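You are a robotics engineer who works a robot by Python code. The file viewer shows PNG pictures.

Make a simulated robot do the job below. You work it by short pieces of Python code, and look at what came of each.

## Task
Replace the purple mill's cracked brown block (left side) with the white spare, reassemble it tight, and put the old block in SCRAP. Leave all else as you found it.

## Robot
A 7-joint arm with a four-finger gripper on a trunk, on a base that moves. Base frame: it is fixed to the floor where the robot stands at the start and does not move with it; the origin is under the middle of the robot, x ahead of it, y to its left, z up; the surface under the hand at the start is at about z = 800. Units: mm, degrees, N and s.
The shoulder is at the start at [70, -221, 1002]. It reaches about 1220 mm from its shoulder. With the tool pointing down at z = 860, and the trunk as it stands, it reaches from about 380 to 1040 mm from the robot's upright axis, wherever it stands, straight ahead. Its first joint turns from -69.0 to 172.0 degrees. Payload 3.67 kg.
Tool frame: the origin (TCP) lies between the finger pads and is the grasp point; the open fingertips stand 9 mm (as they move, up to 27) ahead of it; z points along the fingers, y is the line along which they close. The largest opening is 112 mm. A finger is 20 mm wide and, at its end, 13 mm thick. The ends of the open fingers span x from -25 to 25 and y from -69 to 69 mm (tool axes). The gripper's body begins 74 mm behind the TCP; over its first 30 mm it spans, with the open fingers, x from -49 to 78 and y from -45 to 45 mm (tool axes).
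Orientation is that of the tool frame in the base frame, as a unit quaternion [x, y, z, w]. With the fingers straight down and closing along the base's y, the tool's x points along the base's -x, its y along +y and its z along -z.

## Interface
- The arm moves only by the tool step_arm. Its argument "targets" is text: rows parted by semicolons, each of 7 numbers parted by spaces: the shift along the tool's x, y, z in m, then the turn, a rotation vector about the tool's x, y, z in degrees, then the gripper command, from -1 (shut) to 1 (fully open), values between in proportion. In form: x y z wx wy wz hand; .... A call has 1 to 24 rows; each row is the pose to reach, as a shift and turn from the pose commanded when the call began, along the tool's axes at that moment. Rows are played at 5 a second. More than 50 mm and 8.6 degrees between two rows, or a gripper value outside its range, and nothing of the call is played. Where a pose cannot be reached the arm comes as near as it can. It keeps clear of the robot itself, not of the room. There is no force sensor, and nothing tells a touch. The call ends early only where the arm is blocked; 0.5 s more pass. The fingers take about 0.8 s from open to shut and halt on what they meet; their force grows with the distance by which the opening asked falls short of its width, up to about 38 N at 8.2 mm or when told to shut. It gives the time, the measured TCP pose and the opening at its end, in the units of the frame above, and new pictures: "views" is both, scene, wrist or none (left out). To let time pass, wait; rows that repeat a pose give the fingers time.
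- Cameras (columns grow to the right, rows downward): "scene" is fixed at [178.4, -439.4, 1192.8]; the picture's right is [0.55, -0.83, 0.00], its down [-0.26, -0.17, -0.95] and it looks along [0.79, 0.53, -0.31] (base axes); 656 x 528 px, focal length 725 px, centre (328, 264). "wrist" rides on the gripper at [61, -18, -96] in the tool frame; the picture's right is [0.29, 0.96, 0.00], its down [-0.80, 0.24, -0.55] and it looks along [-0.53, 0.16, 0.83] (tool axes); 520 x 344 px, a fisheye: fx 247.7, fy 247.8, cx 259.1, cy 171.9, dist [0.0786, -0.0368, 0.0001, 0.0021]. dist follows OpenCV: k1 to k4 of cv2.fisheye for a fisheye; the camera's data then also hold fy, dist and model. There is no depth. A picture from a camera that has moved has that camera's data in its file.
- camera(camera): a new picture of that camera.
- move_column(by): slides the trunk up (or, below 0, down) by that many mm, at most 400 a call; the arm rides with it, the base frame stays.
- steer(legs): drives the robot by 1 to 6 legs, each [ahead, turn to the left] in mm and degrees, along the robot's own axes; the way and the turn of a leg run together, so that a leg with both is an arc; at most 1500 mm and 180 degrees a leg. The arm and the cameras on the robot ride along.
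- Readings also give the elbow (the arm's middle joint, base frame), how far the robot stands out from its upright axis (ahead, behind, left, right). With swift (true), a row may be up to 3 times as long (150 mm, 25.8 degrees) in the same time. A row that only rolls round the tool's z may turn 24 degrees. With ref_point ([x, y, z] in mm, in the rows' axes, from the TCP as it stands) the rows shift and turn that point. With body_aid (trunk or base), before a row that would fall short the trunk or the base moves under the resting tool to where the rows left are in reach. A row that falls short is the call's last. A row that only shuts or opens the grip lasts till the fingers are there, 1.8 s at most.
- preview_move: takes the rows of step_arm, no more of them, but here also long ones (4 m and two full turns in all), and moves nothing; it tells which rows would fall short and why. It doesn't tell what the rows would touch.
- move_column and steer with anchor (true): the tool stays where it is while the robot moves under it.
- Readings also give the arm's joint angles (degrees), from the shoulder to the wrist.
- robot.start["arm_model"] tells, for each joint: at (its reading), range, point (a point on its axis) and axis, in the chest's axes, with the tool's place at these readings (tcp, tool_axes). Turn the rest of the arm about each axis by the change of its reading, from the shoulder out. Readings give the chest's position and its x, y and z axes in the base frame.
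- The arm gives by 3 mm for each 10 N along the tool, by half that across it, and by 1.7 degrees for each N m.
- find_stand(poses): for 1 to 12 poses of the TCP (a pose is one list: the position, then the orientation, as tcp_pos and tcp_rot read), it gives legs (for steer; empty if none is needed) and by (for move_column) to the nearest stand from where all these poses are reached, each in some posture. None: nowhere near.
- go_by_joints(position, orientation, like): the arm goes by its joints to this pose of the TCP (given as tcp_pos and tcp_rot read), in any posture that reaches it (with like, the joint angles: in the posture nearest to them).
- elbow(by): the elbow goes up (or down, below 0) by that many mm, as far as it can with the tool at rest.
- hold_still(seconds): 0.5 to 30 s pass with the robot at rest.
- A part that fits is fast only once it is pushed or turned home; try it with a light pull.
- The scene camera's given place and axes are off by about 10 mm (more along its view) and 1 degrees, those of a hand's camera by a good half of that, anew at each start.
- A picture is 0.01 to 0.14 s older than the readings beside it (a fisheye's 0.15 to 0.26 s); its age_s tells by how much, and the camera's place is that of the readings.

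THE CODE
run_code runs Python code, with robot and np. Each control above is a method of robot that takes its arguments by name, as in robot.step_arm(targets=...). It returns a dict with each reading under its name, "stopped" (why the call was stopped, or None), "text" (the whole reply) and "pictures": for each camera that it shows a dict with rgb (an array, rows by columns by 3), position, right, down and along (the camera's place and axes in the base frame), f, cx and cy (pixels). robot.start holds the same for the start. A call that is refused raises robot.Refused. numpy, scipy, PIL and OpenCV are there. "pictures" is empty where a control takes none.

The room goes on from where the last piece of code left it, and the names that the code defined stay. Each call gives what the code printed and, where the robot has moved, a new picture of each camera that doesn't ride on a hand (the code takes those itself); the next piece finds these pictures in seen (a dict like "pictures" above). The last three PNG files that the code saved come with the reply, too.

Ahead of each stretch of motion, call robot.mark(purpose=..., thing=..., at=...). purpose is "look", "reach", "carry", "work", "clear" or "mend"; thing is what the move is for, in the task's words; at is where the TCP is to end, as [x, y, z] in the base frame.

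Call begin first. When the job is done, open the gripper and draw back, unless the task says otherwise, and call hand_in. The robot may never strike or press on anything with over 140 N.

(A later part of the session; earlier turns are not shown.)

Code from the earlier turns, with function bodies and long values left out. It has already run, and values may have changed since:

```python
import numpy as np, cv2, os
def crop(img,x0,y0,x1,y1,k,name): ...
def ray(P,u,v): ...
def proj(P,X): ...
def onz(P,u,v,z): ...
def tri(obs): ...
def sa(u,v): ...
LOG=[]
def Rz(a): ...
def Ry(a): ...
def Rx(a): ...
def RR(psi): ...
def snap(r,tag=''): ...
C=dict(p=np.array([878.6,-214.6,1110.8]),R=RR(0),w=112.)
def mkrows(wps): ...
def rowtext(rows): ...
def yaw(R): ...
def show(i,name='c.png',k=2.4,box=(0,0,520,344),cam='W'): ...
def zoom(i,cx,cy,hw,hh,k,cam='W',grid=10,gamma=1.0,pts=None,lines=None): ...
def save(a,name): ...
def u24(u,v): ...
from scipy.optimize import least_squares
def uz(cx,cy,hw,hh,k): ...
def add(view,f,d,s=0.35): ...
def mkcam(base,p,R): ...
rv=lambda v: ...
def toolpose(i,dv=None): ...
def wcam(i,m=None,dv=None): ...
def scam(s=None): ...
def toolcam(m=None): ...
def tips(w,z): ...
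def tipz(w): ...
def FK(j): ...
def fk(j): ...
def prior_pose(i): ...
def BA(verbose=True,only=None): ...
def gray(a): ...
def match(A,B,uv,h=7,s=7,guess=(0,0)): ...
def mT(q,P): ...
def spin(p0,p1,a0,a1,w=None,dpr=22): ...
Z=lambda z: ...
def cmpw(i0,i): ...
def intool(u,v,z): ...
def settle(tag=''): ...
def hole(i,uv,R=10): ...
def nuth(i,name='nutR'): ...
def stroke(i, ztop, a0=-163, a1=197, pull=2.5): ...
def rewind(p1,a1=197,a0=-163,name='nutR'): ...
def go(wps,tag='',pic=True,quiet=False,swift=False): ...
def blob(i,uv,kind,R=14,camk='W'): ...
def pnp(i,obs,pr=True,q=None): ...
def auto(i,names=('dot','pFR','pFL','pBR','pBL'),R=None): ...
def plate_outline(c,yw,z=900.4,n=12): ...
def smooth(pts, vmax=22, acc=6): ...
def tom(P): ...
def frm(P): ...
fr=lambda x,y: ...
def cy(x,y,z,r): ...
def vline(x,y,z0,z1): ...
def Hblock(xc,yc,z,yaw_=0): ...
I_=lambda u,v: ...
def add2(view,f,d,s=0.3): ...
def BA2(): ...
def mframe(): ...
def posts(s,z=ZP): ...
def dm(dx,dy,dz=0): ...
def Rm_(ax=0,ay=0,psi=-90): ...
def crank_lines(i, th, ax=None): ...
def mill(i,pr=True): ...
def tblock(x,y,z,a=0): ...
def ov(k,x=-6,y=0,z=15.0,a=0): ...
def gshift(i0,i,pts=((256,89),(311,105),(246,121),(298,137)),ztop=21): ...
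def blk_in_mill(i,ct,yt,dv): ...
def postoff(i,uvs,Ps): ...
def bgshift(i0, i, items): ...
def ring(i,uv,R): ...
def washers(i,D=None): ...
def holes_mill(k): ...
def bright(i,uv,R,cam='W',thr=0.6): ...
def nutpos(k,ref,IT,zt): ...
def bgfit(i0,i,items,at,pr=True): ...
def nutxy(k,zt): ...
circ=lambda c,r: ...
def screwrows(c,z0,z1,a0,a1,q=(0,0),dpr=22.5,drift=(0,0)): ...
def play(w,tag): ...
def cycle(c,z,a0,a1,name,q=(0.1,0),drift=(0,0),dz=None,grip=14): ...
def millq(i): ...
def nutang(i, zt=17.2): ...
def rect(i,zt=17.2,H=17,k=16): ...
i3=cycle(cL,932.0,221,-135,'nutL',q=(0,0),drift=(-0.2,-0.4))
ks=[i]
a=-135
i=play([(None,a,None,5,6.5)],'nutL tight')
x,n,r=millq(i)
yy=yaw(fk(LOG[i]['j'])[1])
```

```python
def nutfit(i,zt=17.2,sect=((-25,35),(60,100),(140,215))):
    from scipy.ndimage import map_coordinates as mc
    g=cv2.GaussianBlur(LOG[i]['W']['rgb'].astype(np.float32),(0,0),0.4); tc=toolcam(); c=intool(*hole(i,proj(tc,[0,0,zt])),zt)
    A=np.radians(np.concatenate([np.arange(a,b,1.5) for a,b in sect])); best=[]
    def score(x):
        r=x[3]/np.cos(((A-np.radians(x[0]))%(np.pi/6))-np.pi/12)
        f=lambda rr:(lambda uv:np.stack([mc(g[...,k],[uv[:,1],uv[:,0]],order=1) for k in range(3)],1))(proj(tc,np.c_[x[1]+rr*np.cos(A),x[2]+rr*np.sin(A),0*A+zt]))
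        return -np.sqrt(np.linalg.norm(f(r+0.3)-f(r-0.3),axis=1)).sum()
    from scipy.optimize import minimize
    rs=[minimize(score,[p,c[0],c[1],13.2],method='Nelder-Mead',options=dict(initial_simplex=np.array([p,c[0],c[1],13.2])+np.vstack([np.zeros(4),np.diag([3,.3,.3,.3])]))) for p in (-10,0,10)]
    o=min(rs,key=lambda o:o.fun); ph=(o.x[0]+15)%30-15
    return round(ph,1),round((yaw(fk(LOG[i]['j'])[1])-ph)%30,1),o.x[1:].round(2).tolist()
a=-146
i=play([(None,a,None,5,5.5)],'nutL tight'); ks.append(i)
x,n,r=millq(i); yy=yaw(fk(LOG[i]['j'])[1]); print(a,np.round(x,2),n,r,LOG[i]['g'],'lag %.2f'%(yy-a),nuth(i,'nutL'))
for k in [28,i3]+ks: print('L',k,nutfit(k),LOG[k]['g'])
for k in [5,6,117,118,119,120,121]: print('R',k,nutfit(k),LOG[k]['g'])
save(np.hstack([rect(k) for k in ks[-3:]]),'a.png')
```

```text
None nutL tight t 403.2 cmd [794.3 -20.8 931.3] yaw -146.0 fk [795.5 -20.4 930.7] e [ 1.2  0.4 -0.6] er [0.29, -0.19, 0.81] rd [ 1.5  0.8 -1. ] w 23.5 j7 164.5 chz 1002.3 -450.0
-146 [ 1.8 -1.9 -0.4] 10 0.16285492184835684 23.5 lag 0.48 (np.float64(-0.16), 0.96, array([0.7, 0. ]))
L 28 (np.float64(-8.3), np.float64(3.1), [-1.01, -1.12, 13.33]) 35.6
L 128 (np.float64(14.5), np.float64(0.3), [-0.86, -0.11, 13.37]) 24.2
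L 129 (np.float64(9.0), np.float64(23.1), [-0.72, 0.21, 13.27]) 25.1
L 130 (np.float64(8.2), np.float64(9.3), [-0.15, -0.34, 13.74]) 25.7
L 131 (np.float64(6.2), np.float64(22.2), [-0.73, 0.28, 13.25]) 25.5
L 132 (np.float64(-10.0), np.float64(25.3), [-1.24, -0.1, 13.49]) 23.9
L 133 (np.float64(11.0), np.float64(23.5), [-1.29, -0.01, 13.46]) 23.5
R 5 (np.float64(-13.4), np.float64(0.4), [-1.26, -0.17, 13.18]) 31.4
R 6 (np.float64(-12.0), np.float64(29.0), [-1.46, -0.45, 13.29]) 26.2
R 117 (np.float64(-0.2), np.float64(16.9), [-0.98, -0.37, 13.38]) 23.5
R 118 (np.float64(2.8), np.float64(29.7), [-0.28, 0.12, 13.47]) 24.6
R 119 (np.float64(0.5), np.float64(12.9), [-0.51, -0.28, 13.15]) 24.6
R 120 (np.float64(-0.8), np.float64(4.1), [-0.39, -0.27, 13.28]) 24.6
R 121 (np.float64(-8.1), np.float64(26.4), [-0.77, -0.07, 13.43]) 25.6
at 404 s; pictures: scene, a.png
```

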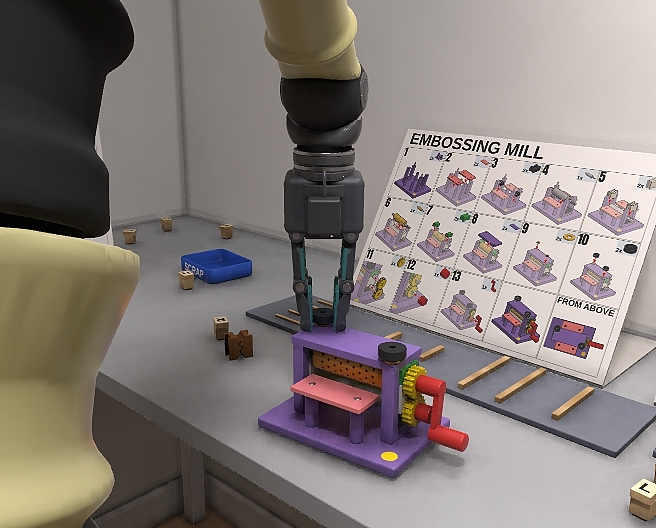

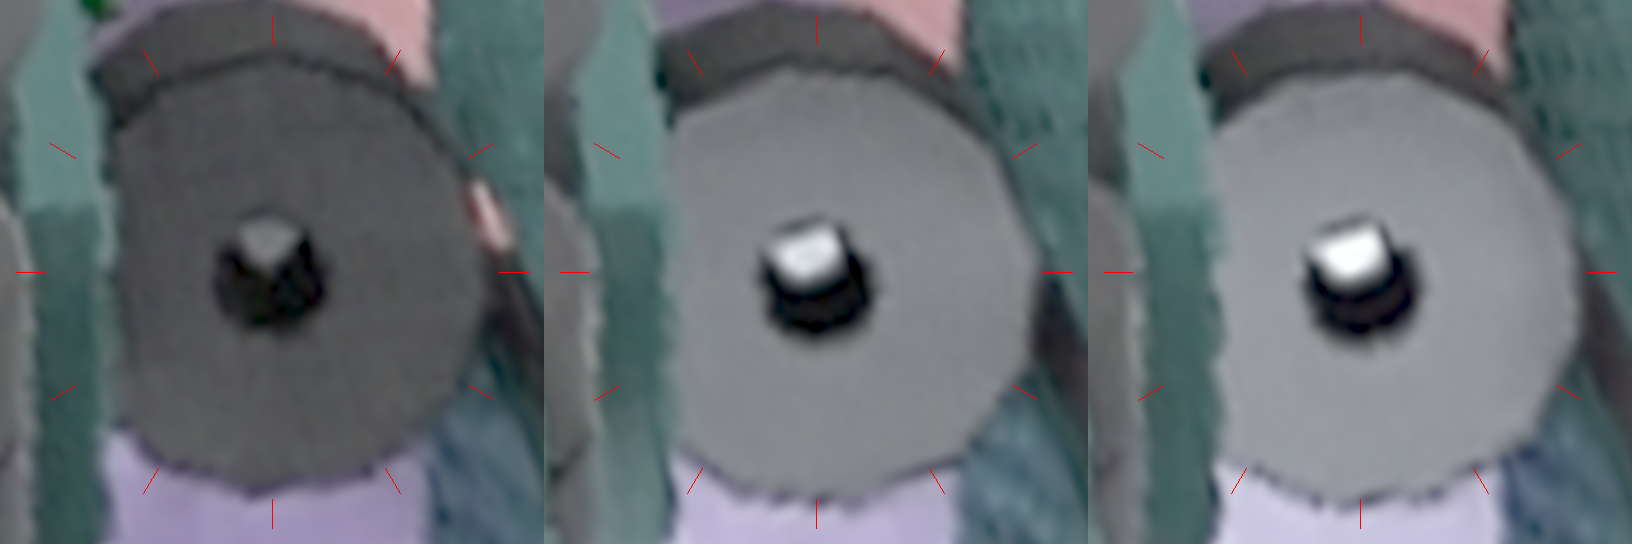

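```python
for k in [22,23,112,113,114,115,116,117,121]: print('R',k,LOG[k]['tag'],nutfit(k),LOG[k]['g'])
for k in [29,31,33,35,37,39,123,124,125,126,127,128,132]: print('L',k,LOG[k]['tag'],nutfit(k),LOG[k]['g'])
for k in [6,7,8,9,12,15,16,19]: print('Ro',k,LOG[k]['tag'],nutfit(k),LOG[k]['g'])
save(np.hstack([zoom(k,321,322,30,25,9,cam='S',gamma=0.7) for k in (1,128,133)]),'a.png')
```

```text
R 22  (np.float64(14.5), np.float64(2.8), [-1.06, -0.14, 13.38]) 24.6
R 23  (np.float64(14.4), np.float64(2.6), [-1.06, -0.15, 13.37]) 24.6
R 112 nutR over (np.float64(1.2), np.float64(15.5), [0.6, -0.08, 13.3]) 23.8
R 113 nutR on (np.float64(0.1), np.float64(16.6), [0.52, -0.03, 13.2]) 23.8
R 114 nutR in1 (np.float64(0.1), np.float64(16.7), [0.4, -0.19, 13.23]) 23.8
R 115 nutR in (np.float64(-1.6), np.float64(18.2), [-0.92, -0.55, 13.42]) 23.4
R 116 nutR in (np.float64(1.1), np.float64(15.7), [-0.7, 0.21, 13.46]) 23.7
R 117 nutR in (np.float64(-0.2), np.float64(16.9), [-0.98, -0.37, 13.38]) 23.5
R 121 nutR tight (np.float64(-8.1), np.float64(26.4), [-0.77, -0.07, 13.43]) 25.6
L 29  (np.float64(0.0), np.float64(25.4), [-0.52, -0.47, 13.36]) 24.7
L 31  (np.float64(5.8), np.float64(23.5), [-0.83, -0.3, 13.41]) 24.0
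L 33  (np.float64(9.2), np.float64(24.2), [-0.7, -0.25, 13.38]) 23.9
L 35  (np.float64(13.3), np.float64(23.8), [-0.82, -0.19, 13.41]) 23.9
L 37  (np.float64(-13.0), np.float64(24.3), [-0.52, -0.21, 13.4]) 24.2
L 39 lift4 (np.float64(-13.0), np.float64(24.0), [-0.52, -0.17, 13.38]) 24.2
L 123 nutL over (np.float64(12.6), np.float64(28.5), [-0.57, -0.27, 13.22]) 23.7
L 124 nutL on (np.float64(12.7), np.float64(28.3), [-0.52, -0.35, 13.34]) 23.7
L 125 nutL in1 (np.float64(12.8), np.float64(28.0), [-0.53, -0.3, 13.36]) 23.7
L 126 nutL in (np.float64(12.0), np.float64(28.9), [-0.92, -0.05, 13.44]) 23.9
L 127 nutL in (np.float64(13.4), np.float64(27.2), [-1.13, -0.08, 13.48]) 24.0
L 128 nutL in (np.float64(14.5), np.float64(0.3), [-0.86, -0.11, 13.37]) 24.2
L 132 nutL tight (np.float64(-10.0), np.float64(25.3), [-1.24, -0.1, 13.49]) 23.9
Ro 6 nutR grip (np.float64(-12.0), np.float64(29.0), [-1.46, -0.45, 13.29]) 26.2
Ro 7 turn24 (np.float64(-13.4), np.float64(24.4), [-1.52, -0.47, 13.27]) 26.2
Ro 8 turn168 (np.float64(-8.0), np.float64(13.2), [-1.37, -0.86, 13.19]) 26.2
Ro 9 turn360 (np.float64(-12.6), np.float64(29.9), [-1.26, -0.46, 13.3]) 26.2
Ro 12 turn2 (np.float64(-13.4), np.float64(0.6), [-1.79, -0.43, 13.32]) 26.0
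Ro 15  (np.float64(-11.7), np.float64(28.9), [-1.08, -0.27, 13.31]) 26.2
Ro 16  (np.float64(-14.3), np.float64(1.6), [-0.75, -0.1, 13.35]) 24.8
Ro 19  (np.float64(-13.9), np.float64(1.3), [-0.9, -0.17, 13.37]) 25.0
at 404 s; pictures: a.png
```

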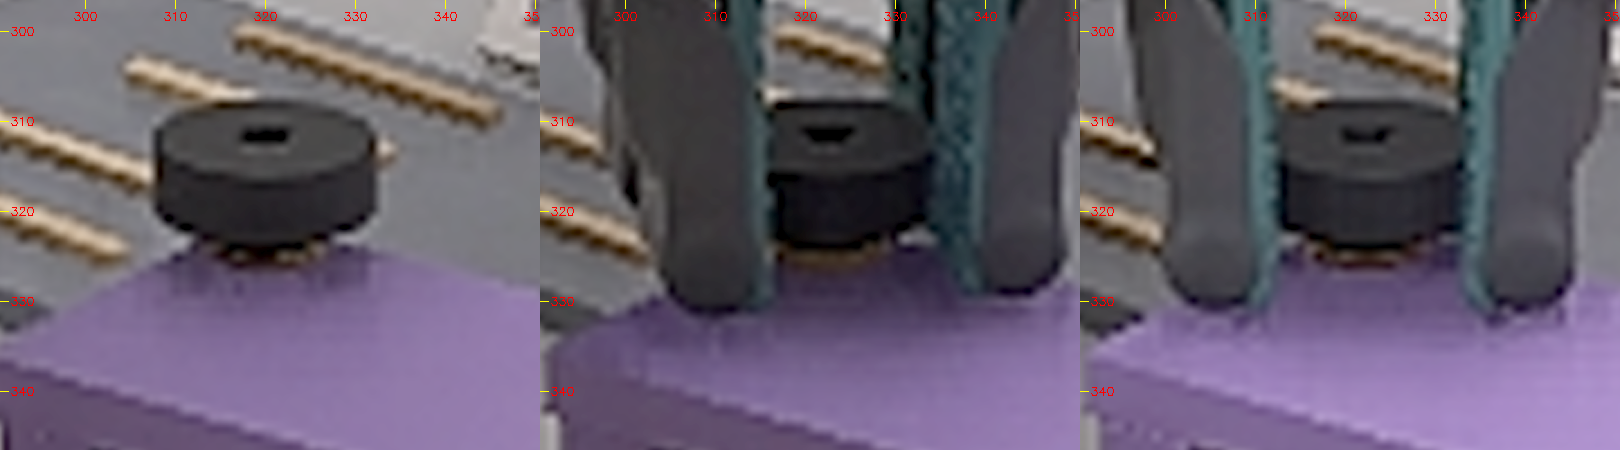

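```python
save(zoom(133,212,268,48,30,18,cam='S',gamma=0.7),'a.png')
# hand pictures that show the tray
P=np.array([1085,405,815.]); c=[]
for k in range(len(LOG)):
    try:
        cam=wcam(k); uv=proj(cam,P)
        if 20<uv[0]<500 and 10<uv[1]<334:
            px=LOG[k]['W']['rgb'][int(uv[1])-12:int(uv[1])+12,int(uv[0])-12:int(uv[0])+12].astype(int); b=((px[...,2]-px[...,0])>60).sum()
            if b>10: c.append((k,uv.round().tolist(),int(b)))
    except Exception as e: pass
print(c)
save(cv2.resize(np.hstack([LOG[77]['W']['rgb'],LOG[78]['W']['rgb']]),None,fx=1.8,fy=1.8,interpolation=cv2.INTER_CUBIC),'b.png')
```

```text
[(1, [448.0, 225.0], 387), (8, [405.0, 316.0], 127), (24, [460.0, 331.0], 290), (73, [407.0, 303.0], 295), (74, [412.0, 316.0], 236), (75, [411.0, 316.0], 230), (76, [405.0, 297.0], 360), (77, [482.0, 265.0], 563), (78, [482.0, 265.0], 561), (81, [400.0, 286.0], 451), (82, [403.0, 297.0], 341), (83, [405.0, 299.0], 308), (84, [411.0, 316.0], 217), (85, [412.0, 317.0], 219)]
at 404 s; pictures: a.png, b.png
```

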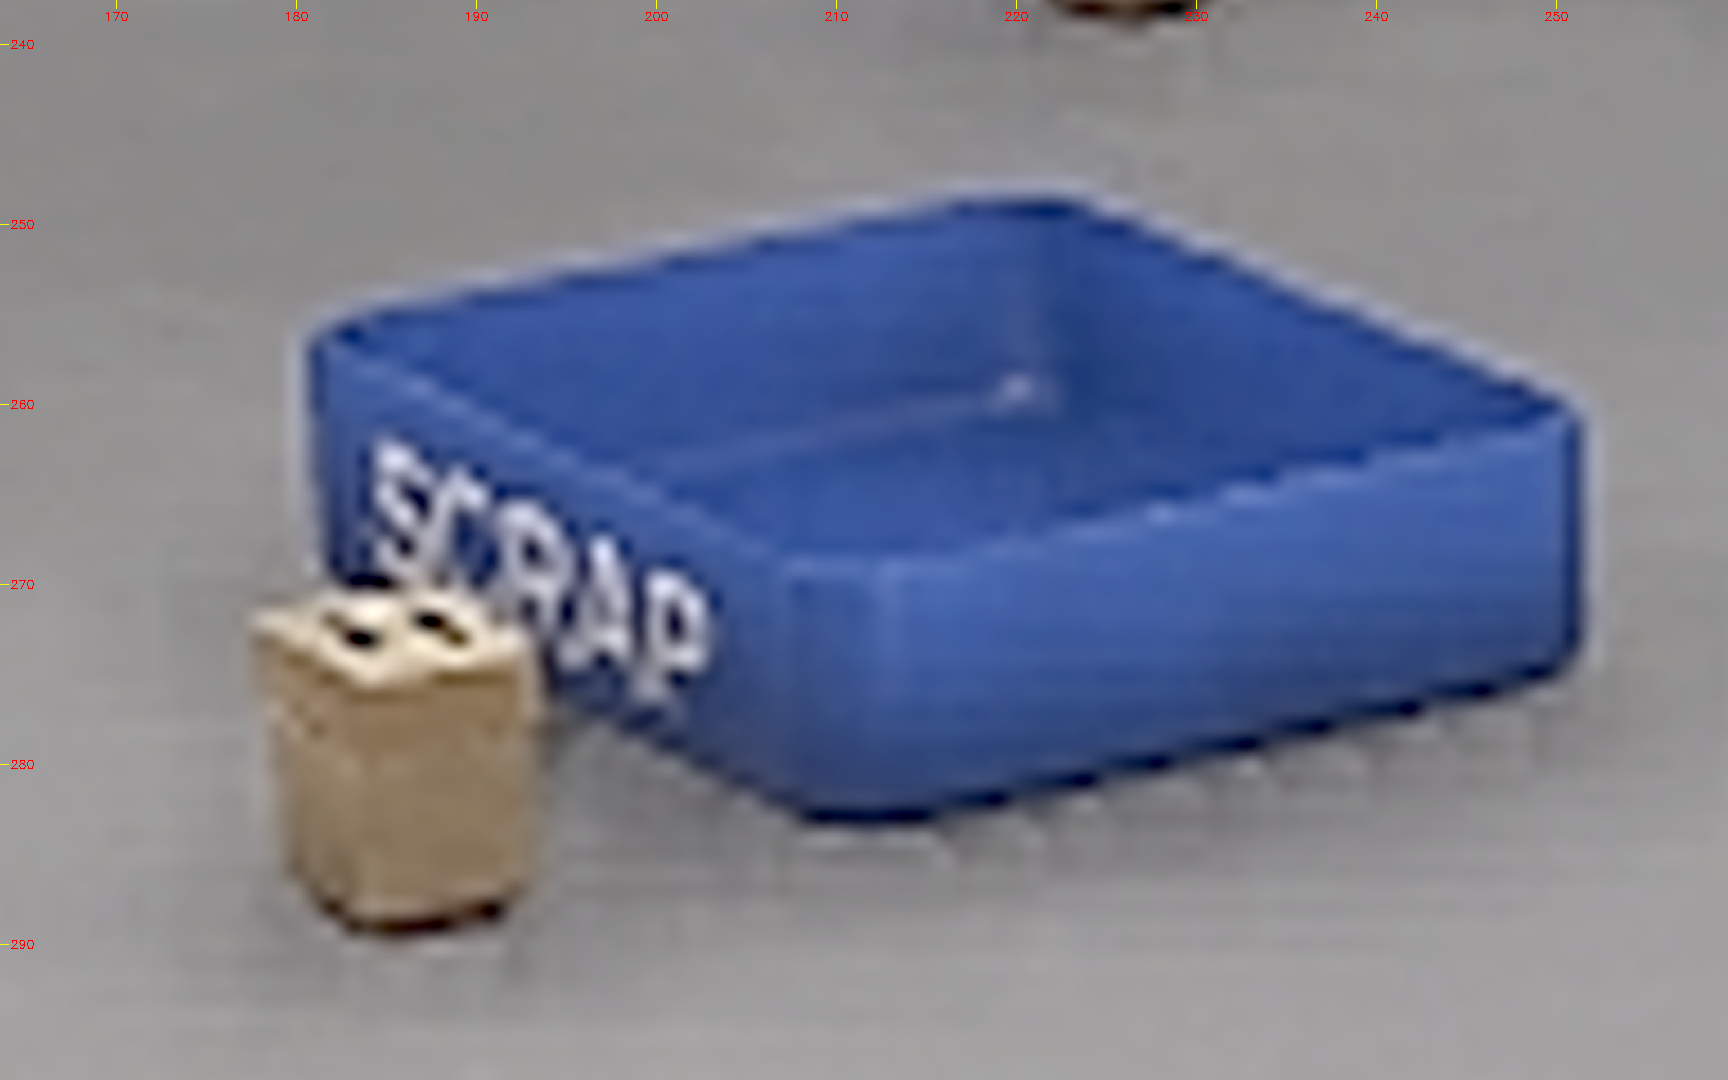

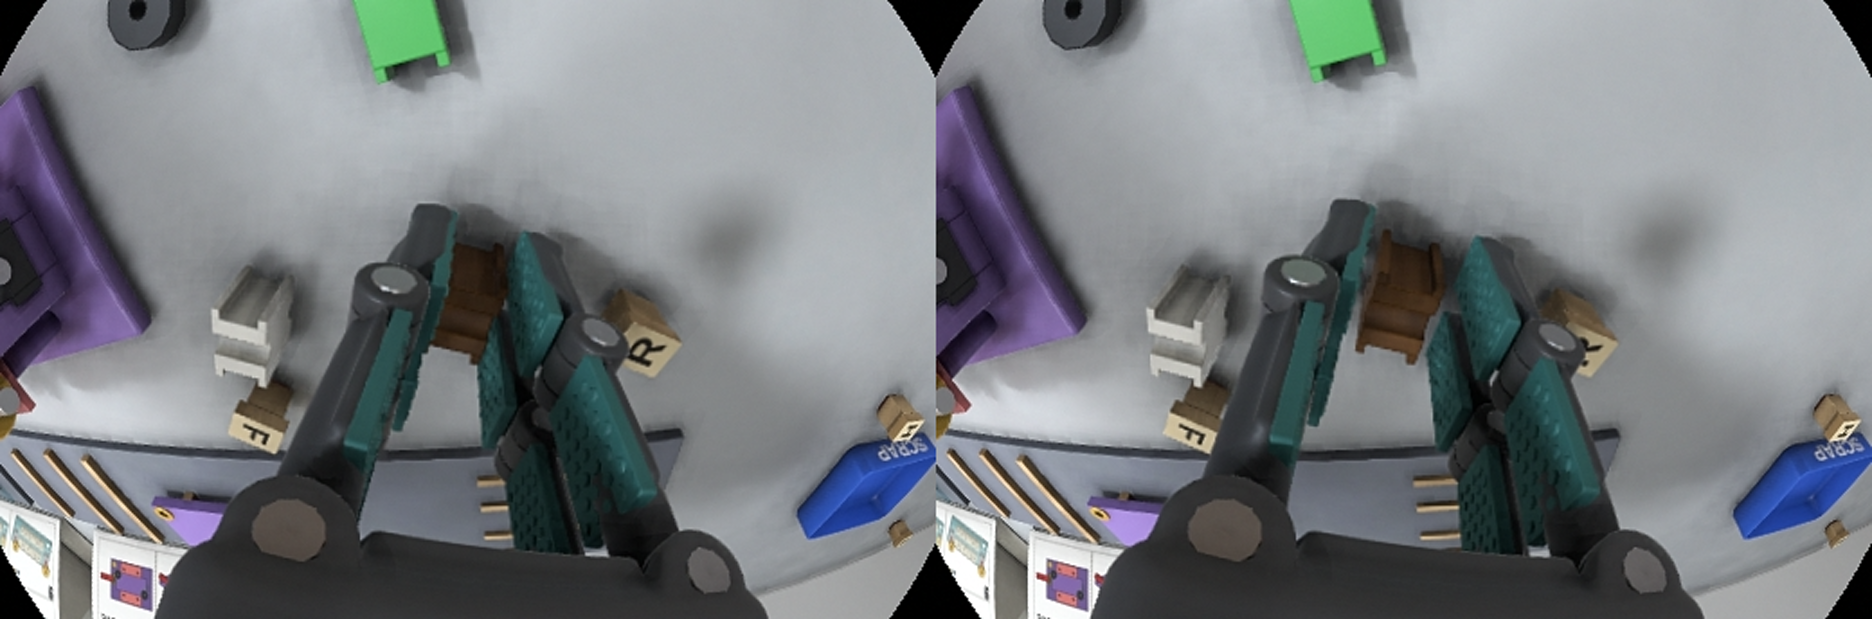

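```python
def traymodel(x):
    cx,cy,yw,a,b,h=x[:6]; r=6; t=np.radians(np.arange(0,91,30)); L=[]
    for k,(sx,sy) in enumerate(((1,1),(-1,1),(-1,-1),(1,-1))):
        tt=t+k*np.pi/2; L.append(np.c_[sx*(a/2-r)+r*np.cos(tt),sy*(b/2-r)+r*np.sin(tt)])
    L=np.vstack(L); L=np.vstack([np.linspace(L[j],L[(j+1)%len(L)],4,endpoint=False) for j in range(len(L))])
    L=np.c_[L,np.zeros(len(L))]@Rz(yw).T+np.array([cx,cy,0]); return L+Z(x[6]+h),L+Z(x[6])
def bluecont(img,uv,R=60):
    a=img.astype(int); m=((a[...,2]-a[...,0])>35)&((a[...,2]-a[...,1])>22); yy,xx=np.mgrid[:m.shape[0],:m.shape[1]]; m&=(np.hypot(xx-uv[0],yy-uv[1])<R)
    n,lab,st_,_=cv2.connectedComponentsWithStats(m.astype(np.uint8)); m=lab==1+st_[1:,4].argmax()
    return cv2.convexHull(np.argwhere(m)[:,::-1].astype(np.int32))[:,0].astype(float)
V=[(scam(),bluecont(LOG[133]['S']['rgb'],(215,265)))]+[(wcam(k),bluecont(LOG[k]['W']['rgb'],uv)) for k,uv in ((1,(448,225)),(78,(482,265)),(81,(400,286)),(76,(405,297)))]
def res(x):
    T,B=traymodel(x); out=[]
    for cam,c in V:
        h=cv2.convexHull(proj(cam,np.vstack([T,B])).astype(np.float32))
        out+= [cv2.pointPolygonTest(h,(float(u),float(v)),True)-0.4 for u,v in c]
    return np.r_[out,(x[6]-799.5)/2]
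o=least_squares(res,[1085,405,-10,85,85,24,799.5],loss='soft_l1',f_scale=0.7,diff_step=1e-4,x_scale=1); TR=o.x; print(TR,np.abs(o.fun).mean())
T,B=traymodel(TR)
save(np.hstack([zoom(133,212,268,48,40,6,cam='S',lines=[proj(scam(),T),proj(scam(),B)])]+[zoom(k,*uv,48,40,6,lines=[proj(wcam(k),T),proj(wcam(k),B)]) for k,uv in ((1,(448,225)),(81,(400,286)))]),'a.png')
print('H cube',onz(scam(),185.5,272.5,826))
print('stamps',[onz(scam(),*uv,800).round() for uv in ((226,238),(167,231),(130,244))])
print(C['last']['text'])
```

```text
[1106.5  418.9  -18.4   86.5  113.1   25.9  801.8] 0.5771267439179528
H cube [1011.4  399.1  826. ]
stamps [array([1291.,  555.,  800.]), array([1262.,  698.,  800.]), array([1144.,  683.,  800.])]
time: 403.2
tcp_pos: [795.8, -20.0, 930.3]
tcp_rot: [0.954, 0.299, 0.001, -0.002]
gripper_width: 23.5
joint angles: [159.9, -7.6, 18.6, 114.6, 1.0, -43.7, 164.5]
elbow: [456.6, -140.8, 1470.0]
joints allow a turn about the tool's z of: [10.0, -360.0]
trunk travel left (down, up): [-450.0, 390.0]
robot x, y, heading: [177.2, 3.6, -0.1]
stands out: [685.0, 280.0, 300.0, 300.0]
chest position: [177.8, 0.1, 1002.3]
chest axes: [[1.0, -0.0001, -0.0005], [0.0001, 1.0, -0.0001], [0.0005, 0.0001, 1.0]]
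at 404 s; pictures: a.png
```

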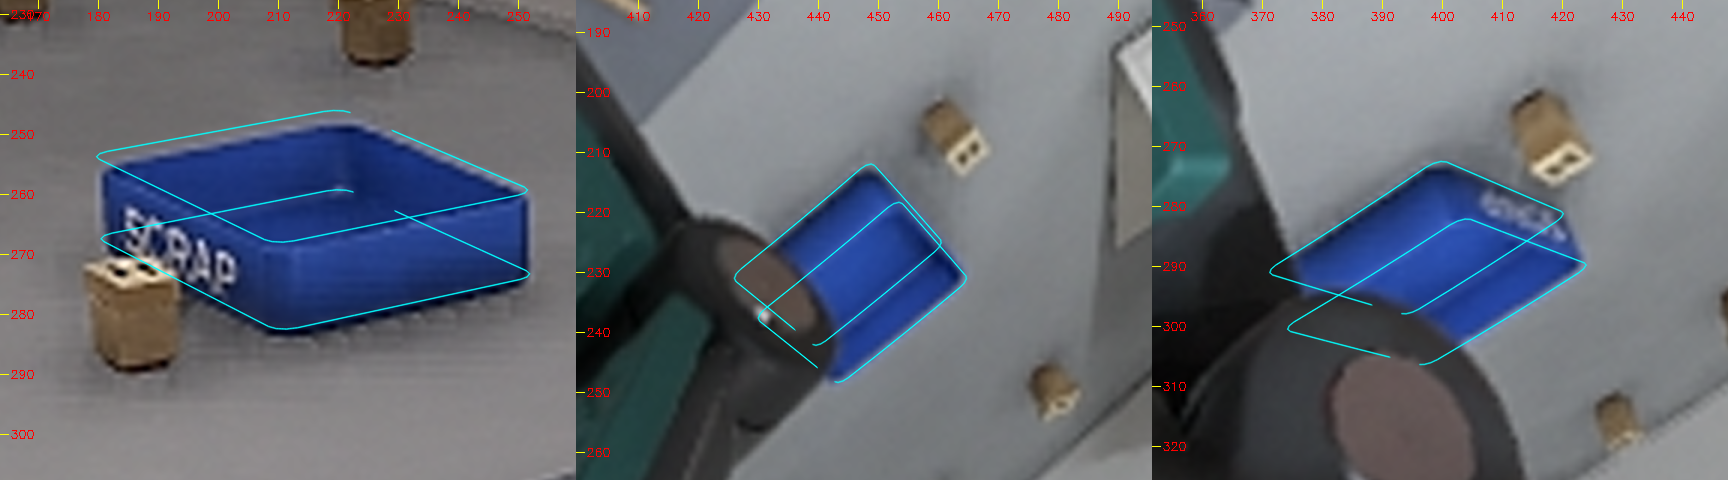

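```python
def RT(psi,t): return RR(psi)@Ry(t)
print(RT(-121.6,25)[:,2])
# old block from the scene and its release picture
p,R=fk(LOG[78]['j']); print('block guess',p+R@np.array([-6,0,46]))
for t in (15,20,25,30):
  for psi in (-135,):
    w=[(C['p']+Z(35),None,40,200,60),(np.array([853,151,900]),RT(-121.6,t),46,300,60),(np.array([845,140,838]),None,None,200),(np.array([845,140,900]),None,None,200),(np.array([1085,400,900]),RT(psi,t),None,150,60),(np.array([1090,403,840]),None,None,200)]
    r=robot.preview_move(targets=rowtext(mkrows(w))); print(t,psi,r['text'][:600]); print()
```

```text
[ 0.2  0.4 -0.9]
block guess [853.4 150.8 798.2]
15 -135 would fall short: row 6, 7, 8 (row 6: the arm would meet the robot's body; short by 17.0 mm and 1.0 degrees; no clear posture reaches the last pose from here; it does with the base 100.0 mm ahead and 0.0 to the left; it does with the tool turned by [21.0, -21.0, 0.0] degrees about the base axes; with body_aid the robot looks for a place from which the rows are in reach)

20 -135 would fall short: row 6, 7, 8 (row 6: the arm would meet the robot's body; short by 8.0 mm and 0.0 degrees; another posture of the arm reaches the last pose; with body_aid the robot looks for a place from which the rows are in reach)

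25 -135 would fall short: row 7, 8 (row 7: the arm would meet the robot's body; short by 107.0 mm and 4.0 degrees; another posture of the arm reaches the last pose; with body_aid the robot looks for a place from which the rows are in reach)

30 -135 would fall short: row 7, 8 (row 7: the arm would meet the robot's body; short by 91.0 mm and 3.0 degrees; another posture of the arm reaches the last pose; with body_aid the robot looks for a place from which the rows are in reach)
at 404 s; pictures: scene
```

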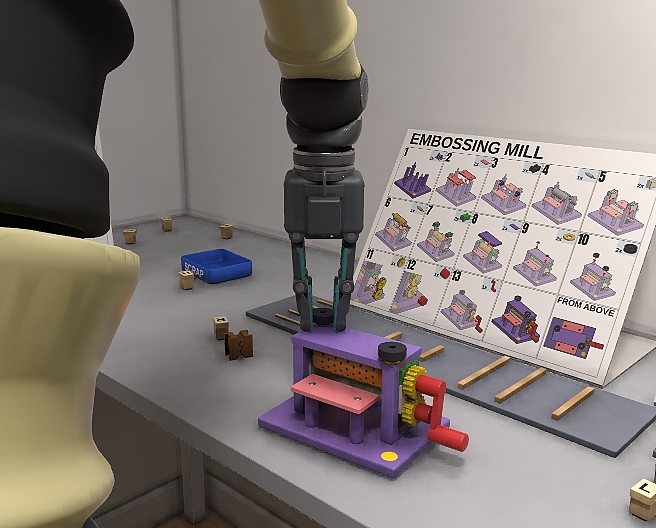

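```python
for p0_,psi,t in ((-31.6,36,-20),(-31.6,36,-25),(-31.6,25,-25),(-31.6,36,-30),(-31.6,15,-30),(-121.6,-110,25),(-121.6,-110,30)):
    w=[(C['p']+Z(35),None,40,200,60),(np.array([850,151,900]),RT(p0_,t),46,100,40),(np.array([850,151,838]),None,None,200),(np.array([850,151,900]),None,None,200),(np.array([1090,405,900]),RT(psi,t),None,50,60),(np.array([1095,408,842]),None,None,200)]
    rows=mkrows(w); r=robot.preview_move(targets=rowtext(rows)); print(p0_,psi,t,len(rows),r['text'][:330]); print()
```

```text
-31.6 36 -20 14 every row is in reach

-31.6 36 -25 14 every row is in reach

-31.6 25 -25 14 every row is in reach

-31.6 36 -30 14 every row is in reach

-31.6 15 -30 14 every row is in reach

-121.6 -110 25 13 every row is in reach

-121.6 -110 30 13 every row is in reach
at 404 s; pictures: scene
```

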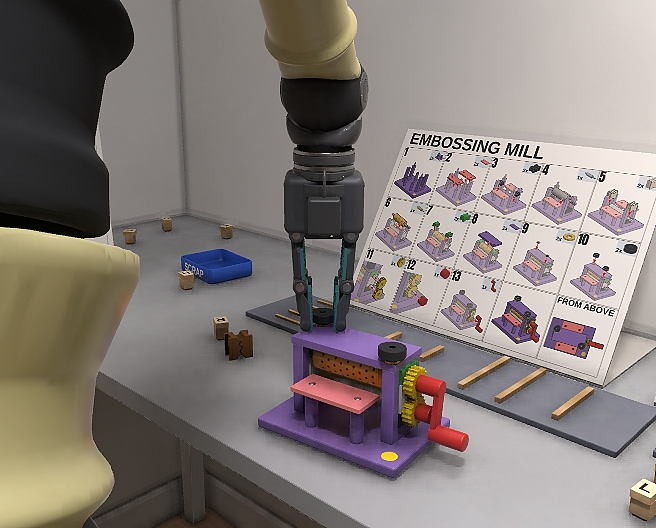

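```python
def ov(c,yw,zt,zb=798.5):
    ims=[]
    for k,cm,uv,hw in ((78,'W',(260,165),45),(133,'S',(239,344),22.5)):
        cam=wcam(k) if cm=='W' else scam()
        ims.append(zoom(k,*uv,hw,hw,int(360/hw),cam=cm,gamma=0.6,lines=[proj(cam,Hblock(c[0],c[1],z,yw)) for z in (zt,zb)]))
    return np.hstack(ims)
save(ov((853.4,150.8),-31.6,828.7),'a.png')
for psi,t in ((-108.4,25),(-110,25),(-112,27)):
    w=[(C['p']+Z(35),None,40,200,60),(np.array([848,142,900]),RT(-121.6,t),46,100,40),(np.array([848,142,840]),None,None,200),(np.array([848,142,900]),None,None,200),(np.array([1101,404,900]),RT(psi,t),None,30,60),(np.array([1103,410,843]),None,None,20)]
    rows=mkrows(w); r=robot.preview_move(targets=rowtext(rows)); print(psi,t,len(rows),r['text'][:330]); print()
```

```text
-108.4 25 21 every row is in reach

-110 25 21 every row is in reach

-112 27 21 every row is in reach
at 404 s; pictures: scene, a.png
```

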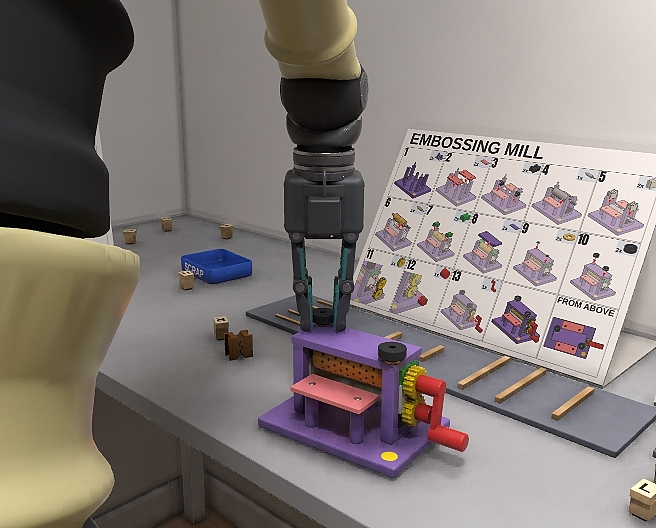

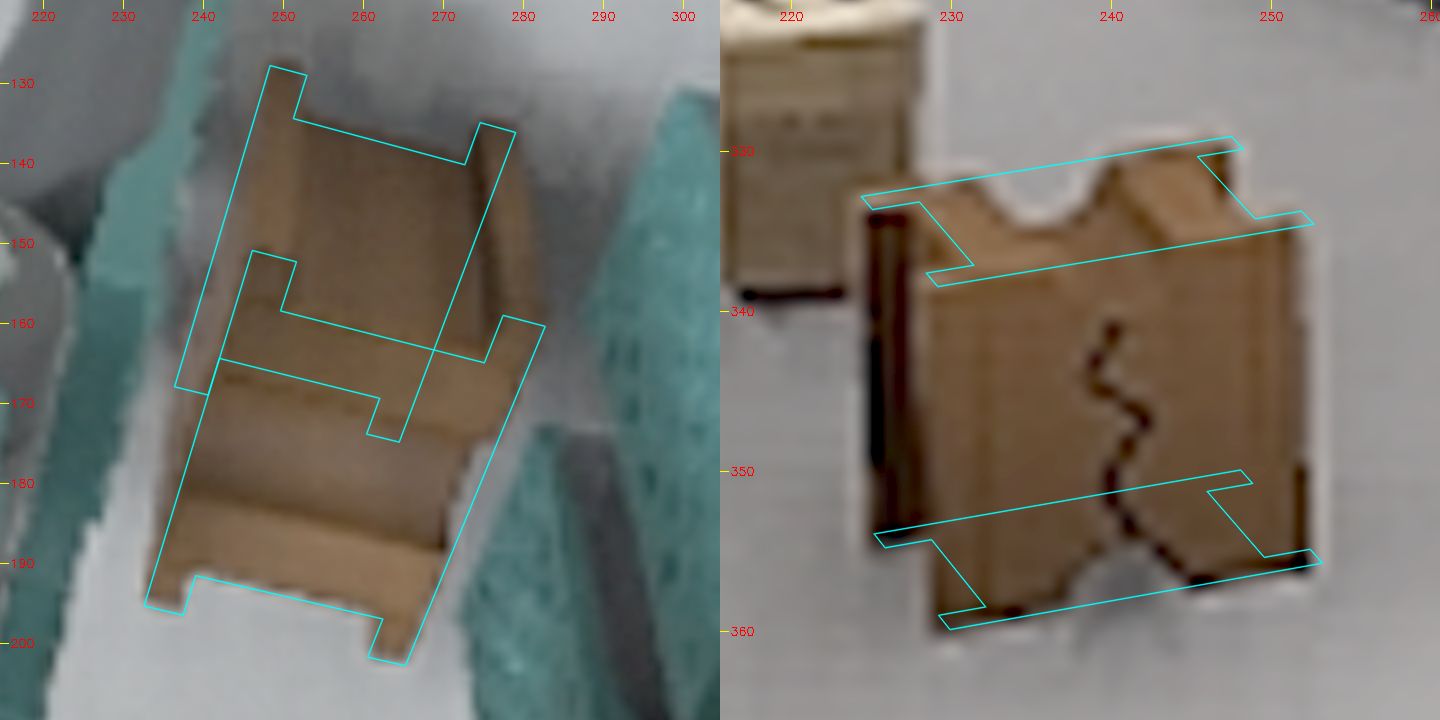

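```python
robot.mark(purpose='clear',thing='left nut',at=(C['p']+Z(30)).tolist())
go([(None,None,27,5),(None,None,40,5)],'nutL free',pic=False,quiet=True)
Rg=RT(-121.6,25); top=np.array([853.4,150.8,828.7]); tgt=top-Rg@np.array([4,0,14.5])-np.array([0.7,0,0]); print(tgt)
robot.mark(purpose='reach',thing='cracked brown block',at=tgt.tolist())
p0=C['p'].copy()
w=smooth([(p0+Z(34),-146),(np.array([822,70,955]),-131),(np.r_[tgt[:2],900],-121.6),(tgt,-121.6)],vmax=30,acc=7)
W=[]
for a,b,c,d,e in w:
    s=float(np.clip((a[1]-p0[1])/(tgt[1]-8-p0[1]),0,1)); W.append((a,RT(b,25*s),40+6*s,60,30))
print([(x[0].round().tolist(),round(x[2])) for x in W])
i=go(W,'brown pre',swift=True); mill(i); print(nuth(i,'nutL'),nuth(i,'nutR'))
cam=wcam(i,dv=np.zeros(6))
save(zoom(i,260,165,70,60,7,gamma=0.6,lines=[proj(cam,Hblock(853.4,150.8,z,-31.6)) for z in (828.7,798.5)]),'a.png')
save(np.hstack([zoom(k,355,350,60,50,7,cam='S',gamma=0.7) for k in (1,i)]),'b.png')
```

```text
[847.6 142.5 840.2]
[([794.0, -21.0, 938.0], 40), ([794.0, -21.0, 952.0], 40), ([798.0, -9.0, 964.0], 40), ([805.0, 15.0, 961.0], 41), ([813.0, 41.0, 958.0], 42), ([821.0, 67.0, 954.0], 43), ([829.0, 90.0, 940.0], 44), ([837.0, 112.0, 923.0], 45), ([845.0, 134.0, 906.0], 46), ([848.0, 142.0, 882.0], 46), ([848.0, 142.0, 861.0], 46), ([848.0, 142.0, 847.0], 46), ([848.0, 142.0, 840.0], 46)]
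134 brown pre t 408.3 cmd [847.6 142.5 840.2] yaw -121.6 fk [848.8 141.6 839.8] e [ 1.2 -0.9 -0.3] er [-0.0, -0.2, -0.22] rd [1.8 0.8 0.7] w 45.6 j7 148.3 chz 1002.3 -450.0
mill [1.86, -1.97, -0.5] n 10 rms 0.17 taken median shift px [0.03, 0.01]
(np.float64(-0.08), 0.96, array([1., 0.])) (np.float64(0.08), 1.0, array([0.2, 0. ]))
at 408 s; pictures: scene, a.png, b.png
```

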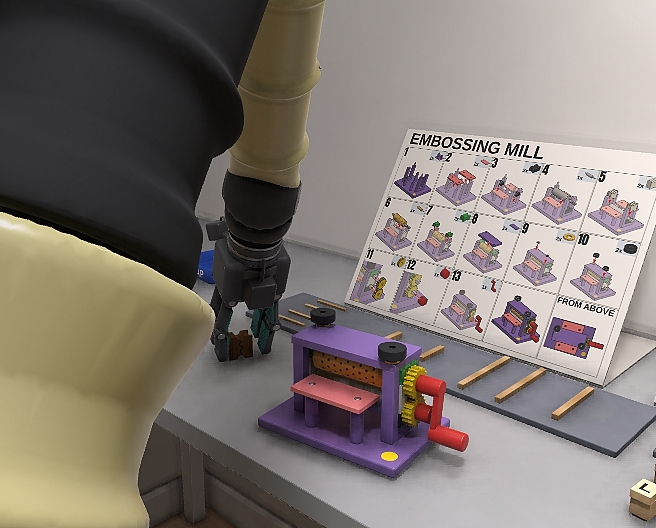

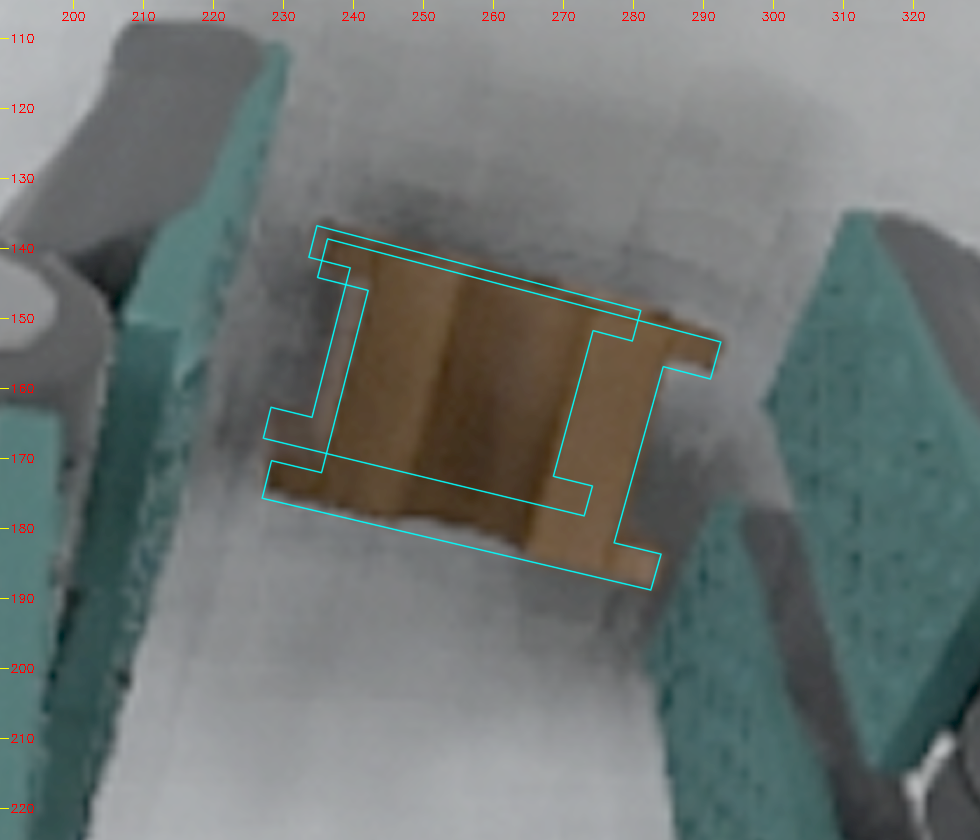

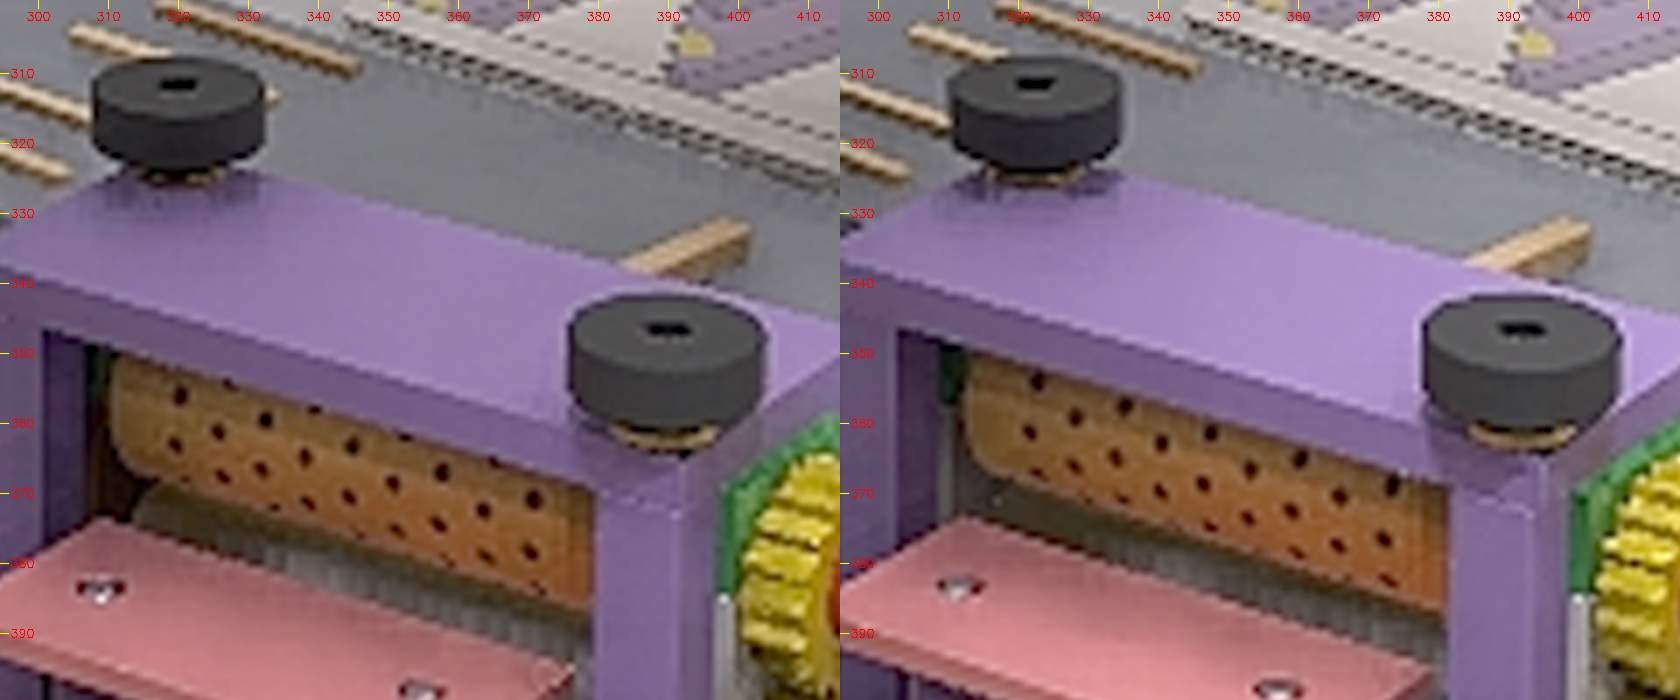

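```python
go([(None,None,38,5),(None,None,33,5),(None,None,24,10),(None,None,24,5)],'brown regrip',pic=False)
i=settle('brown regrip'); print(LOG[i]['g'])
Sc=scam(); bl=onz(Sc,345,303,802); br=onz(Sc,602,386,802); print('board foot',bl,br)
u=(br-bl)/np.linalg.norm(br-bl); o,d=ray(Sc,408,129); t=np.dot(bl-o,u)/np.dot(d,u); print('board top left',o+d*t)
print('other board',onz(Sc,118,287,802), 'H cube',onz(Sc,185.5,272.5,826))
cam=wcam(i,dv=np.zeros(6))
save(zoom(i,260,165,70,60,7,gamma=0.6,lines=[proj(cam,Hblock(853.4,150.8,z,-31.6)) for z in (828.7,)]),'a.png')
```

```text
None brown regrip t 409.9 cmd [847.6 142.5 840.2] yaw -121.6 fk [848.2 142.7 840.1] e [ 0.6  0.2 -0. ] er [0.08, -0.19, -0.13] rd [1.9 1.2 0.8] w 32.1 j7 148.2 chz 1002.3 -450.0
32.1
board foot [1093.2  135.9  802. ] [1023.7 -273.4  802. ]
board top left [1238.2  111.3 1061.9]
other board [943.7 489.2 802. ] H cube [1011.4  399.1  826. ]
at 410 s; pictures: scene, a.png
```

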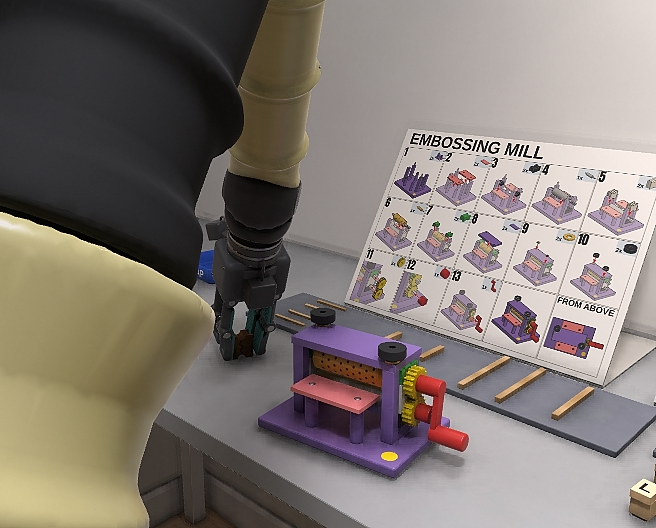

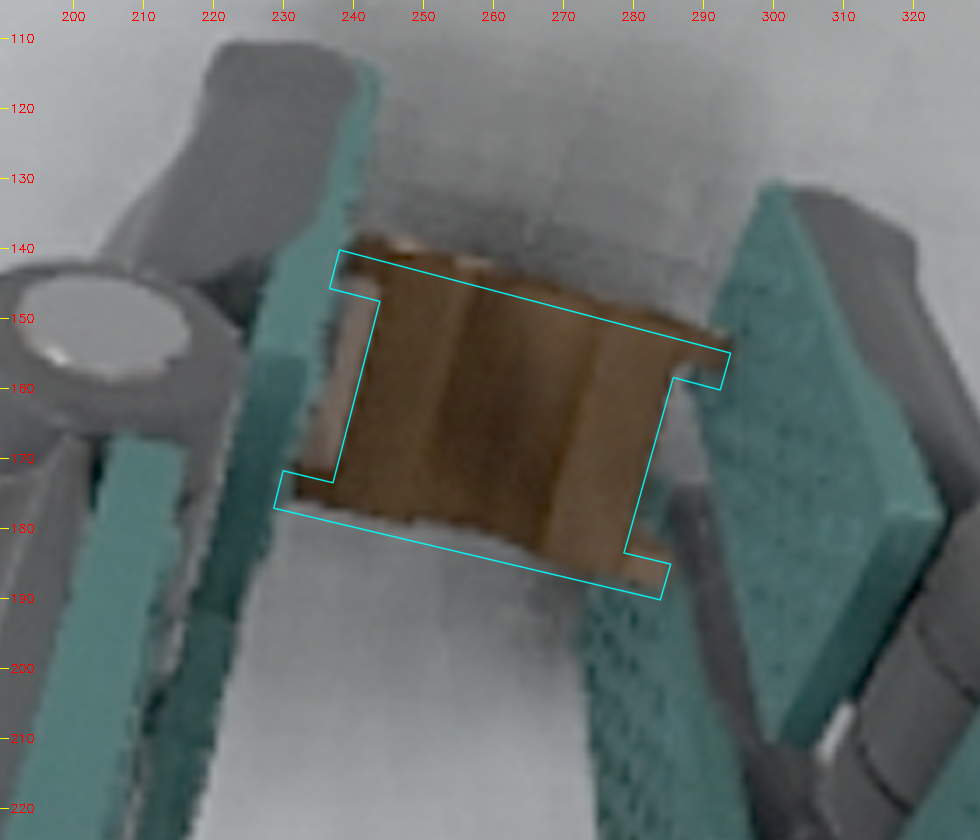

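```python
pB,RB=fk(LOG[i]['j']); topT=RB.T@(np.array([853.6,151.3,828.7])-pB); print(topT)
psi=-109; Rt=RT(psi,25); want=np.array([1105,416,828.7+3]); tgt=want-Rt@topT; print(tgt)
robot.mark(purpose='carry',thing='cracked brown block',at=tgt.tolist())
p0=C['p'].copy()
w=smooth([(p0+Z(58),-121.6),(np.r_[tgt[:2],900],psi),(np.r_[tgt[:2],882],psi)],vmax=34,acc=7)
W=[(a,RT(b,25),None,60,30) for a,b,c,d,e in w]
print(robot.preview_move(targets=rowtext(mkrows(W)))['text'][:200])
i=go(W,'brown over tray'); T,B=traymodel(TR); cam=wcam(i,dv=np.zeros(6))
save(zoom(i,260,172,170,150,3.3,gamma=0.7,grid=20,lines=[proj(cam,T),proj(cam,B)]),'a.png'); print(LOG[i]['j'],C['last']['elbow'])
```

```text
[ 4.3  0.  14.7]
[1101.7  406.4  843.2]
every row is in reach
136 brown over tray t 414.7 cmd [1101.7  406.4  882. ] yaw -109.0 fk [1102.9  405.7  882.9] e [ 1.2 -0.7  0.9] er [0.07, -0.04, 0.01] rd [0.4 0.5 0.6] w 32.1 j7 148.0 chz 1001.4 -450.0
[105.4, -23.3, 50.9, 27.0, -30.2, -62.7, 148.0] [703.1, 10.7, 1102.8]
at 415 s; pictures: scene, a.png
```

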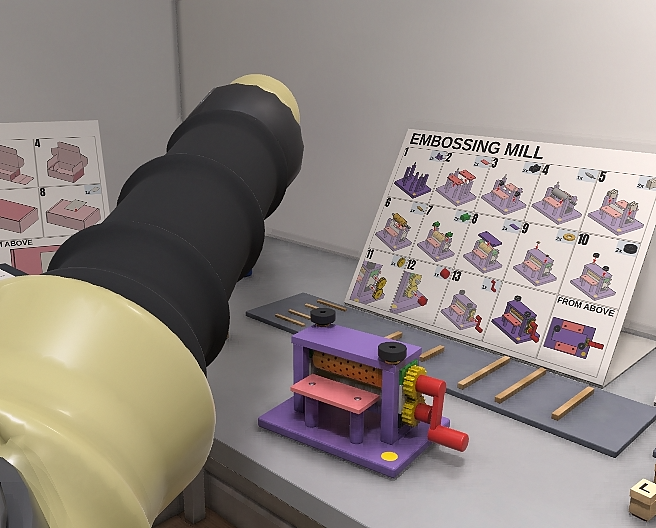

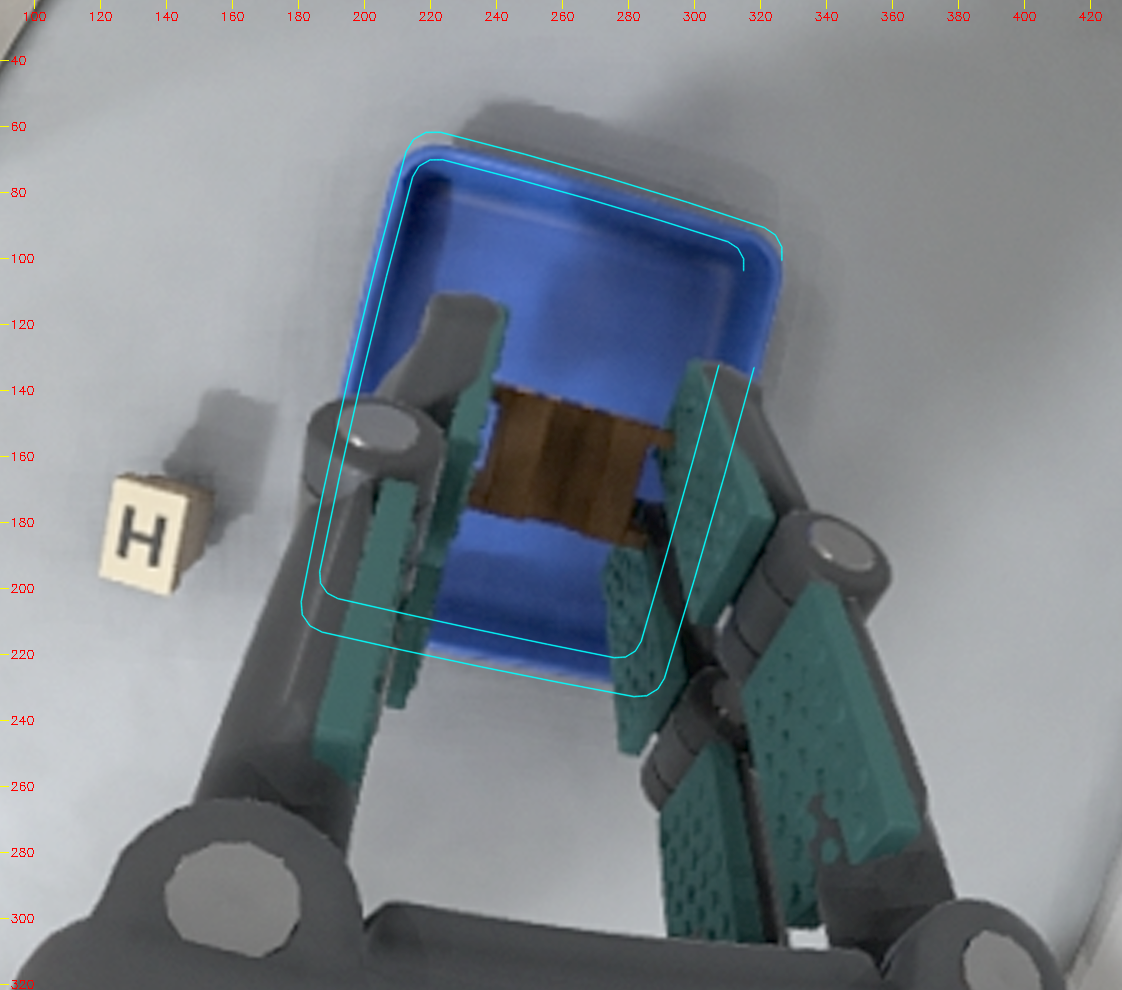

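```python
p=C['p']+np.array([-0.3,0.3,0]); p[2]=843.5
i0=i
i=go([(np.r_[p[:2],853],None,None,10),(p,None,None,4)],'brown down'); cam=wcam(i,dv=np.zeros(6))
print(gshift(i0,i,pts=((250,142),(275,150),(250,178),(275,184)),ztop=15))
save(zoom(i,260,172,170,150,3.3,gamma=0.7,grid=20,lines=[proj(cam,T),proj(cam,B)]),'a.png'); print(LOG[i]['j'],C['last']['elbow'])
```

```text
137 brown down t 416.8 cmd [1101.4  406.7  843.5] yaw -109.0 fk [1101.5  407.1  844.1] e [0.1 0.4 0.6] er [0.08, 0.01, 0.12] rd [2.3 0.4 0.6] w 32.1 j7 147.9 chz 1001.4 -450.0
Traceback (most recent call last):
  File "code83", line 11, in gshift
    if d is not None and c>0.8: out.append(intool(*(np.array(uv)+d),ztop)-intool(*uv,ztop))
                                           ~~~~~~^^^^^^^^^^^^^^^^^^^^^^^^
  File "code25", line 3, in intool
    o,d=ray(toolcam(),u,v); return o+d*(z-o[2])/d[2]
            ~~~~~~~^^
  File "code11", line 4, in toolcam
    return mkcam(W,Mp+m[:3],rv(m[3:])@MR)
  File "code10", line 28, in mkcam
    d={k:v for k,v in base.items()}; d['position']=p; d['right'],d['down'],d['along']=R[:,0],R[:,1],R[:,2]; return d
                      ^^^^^^^^^^
AttributeError: 'list' object has no attribute 'items'
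at 417 s; pictures: scene
```

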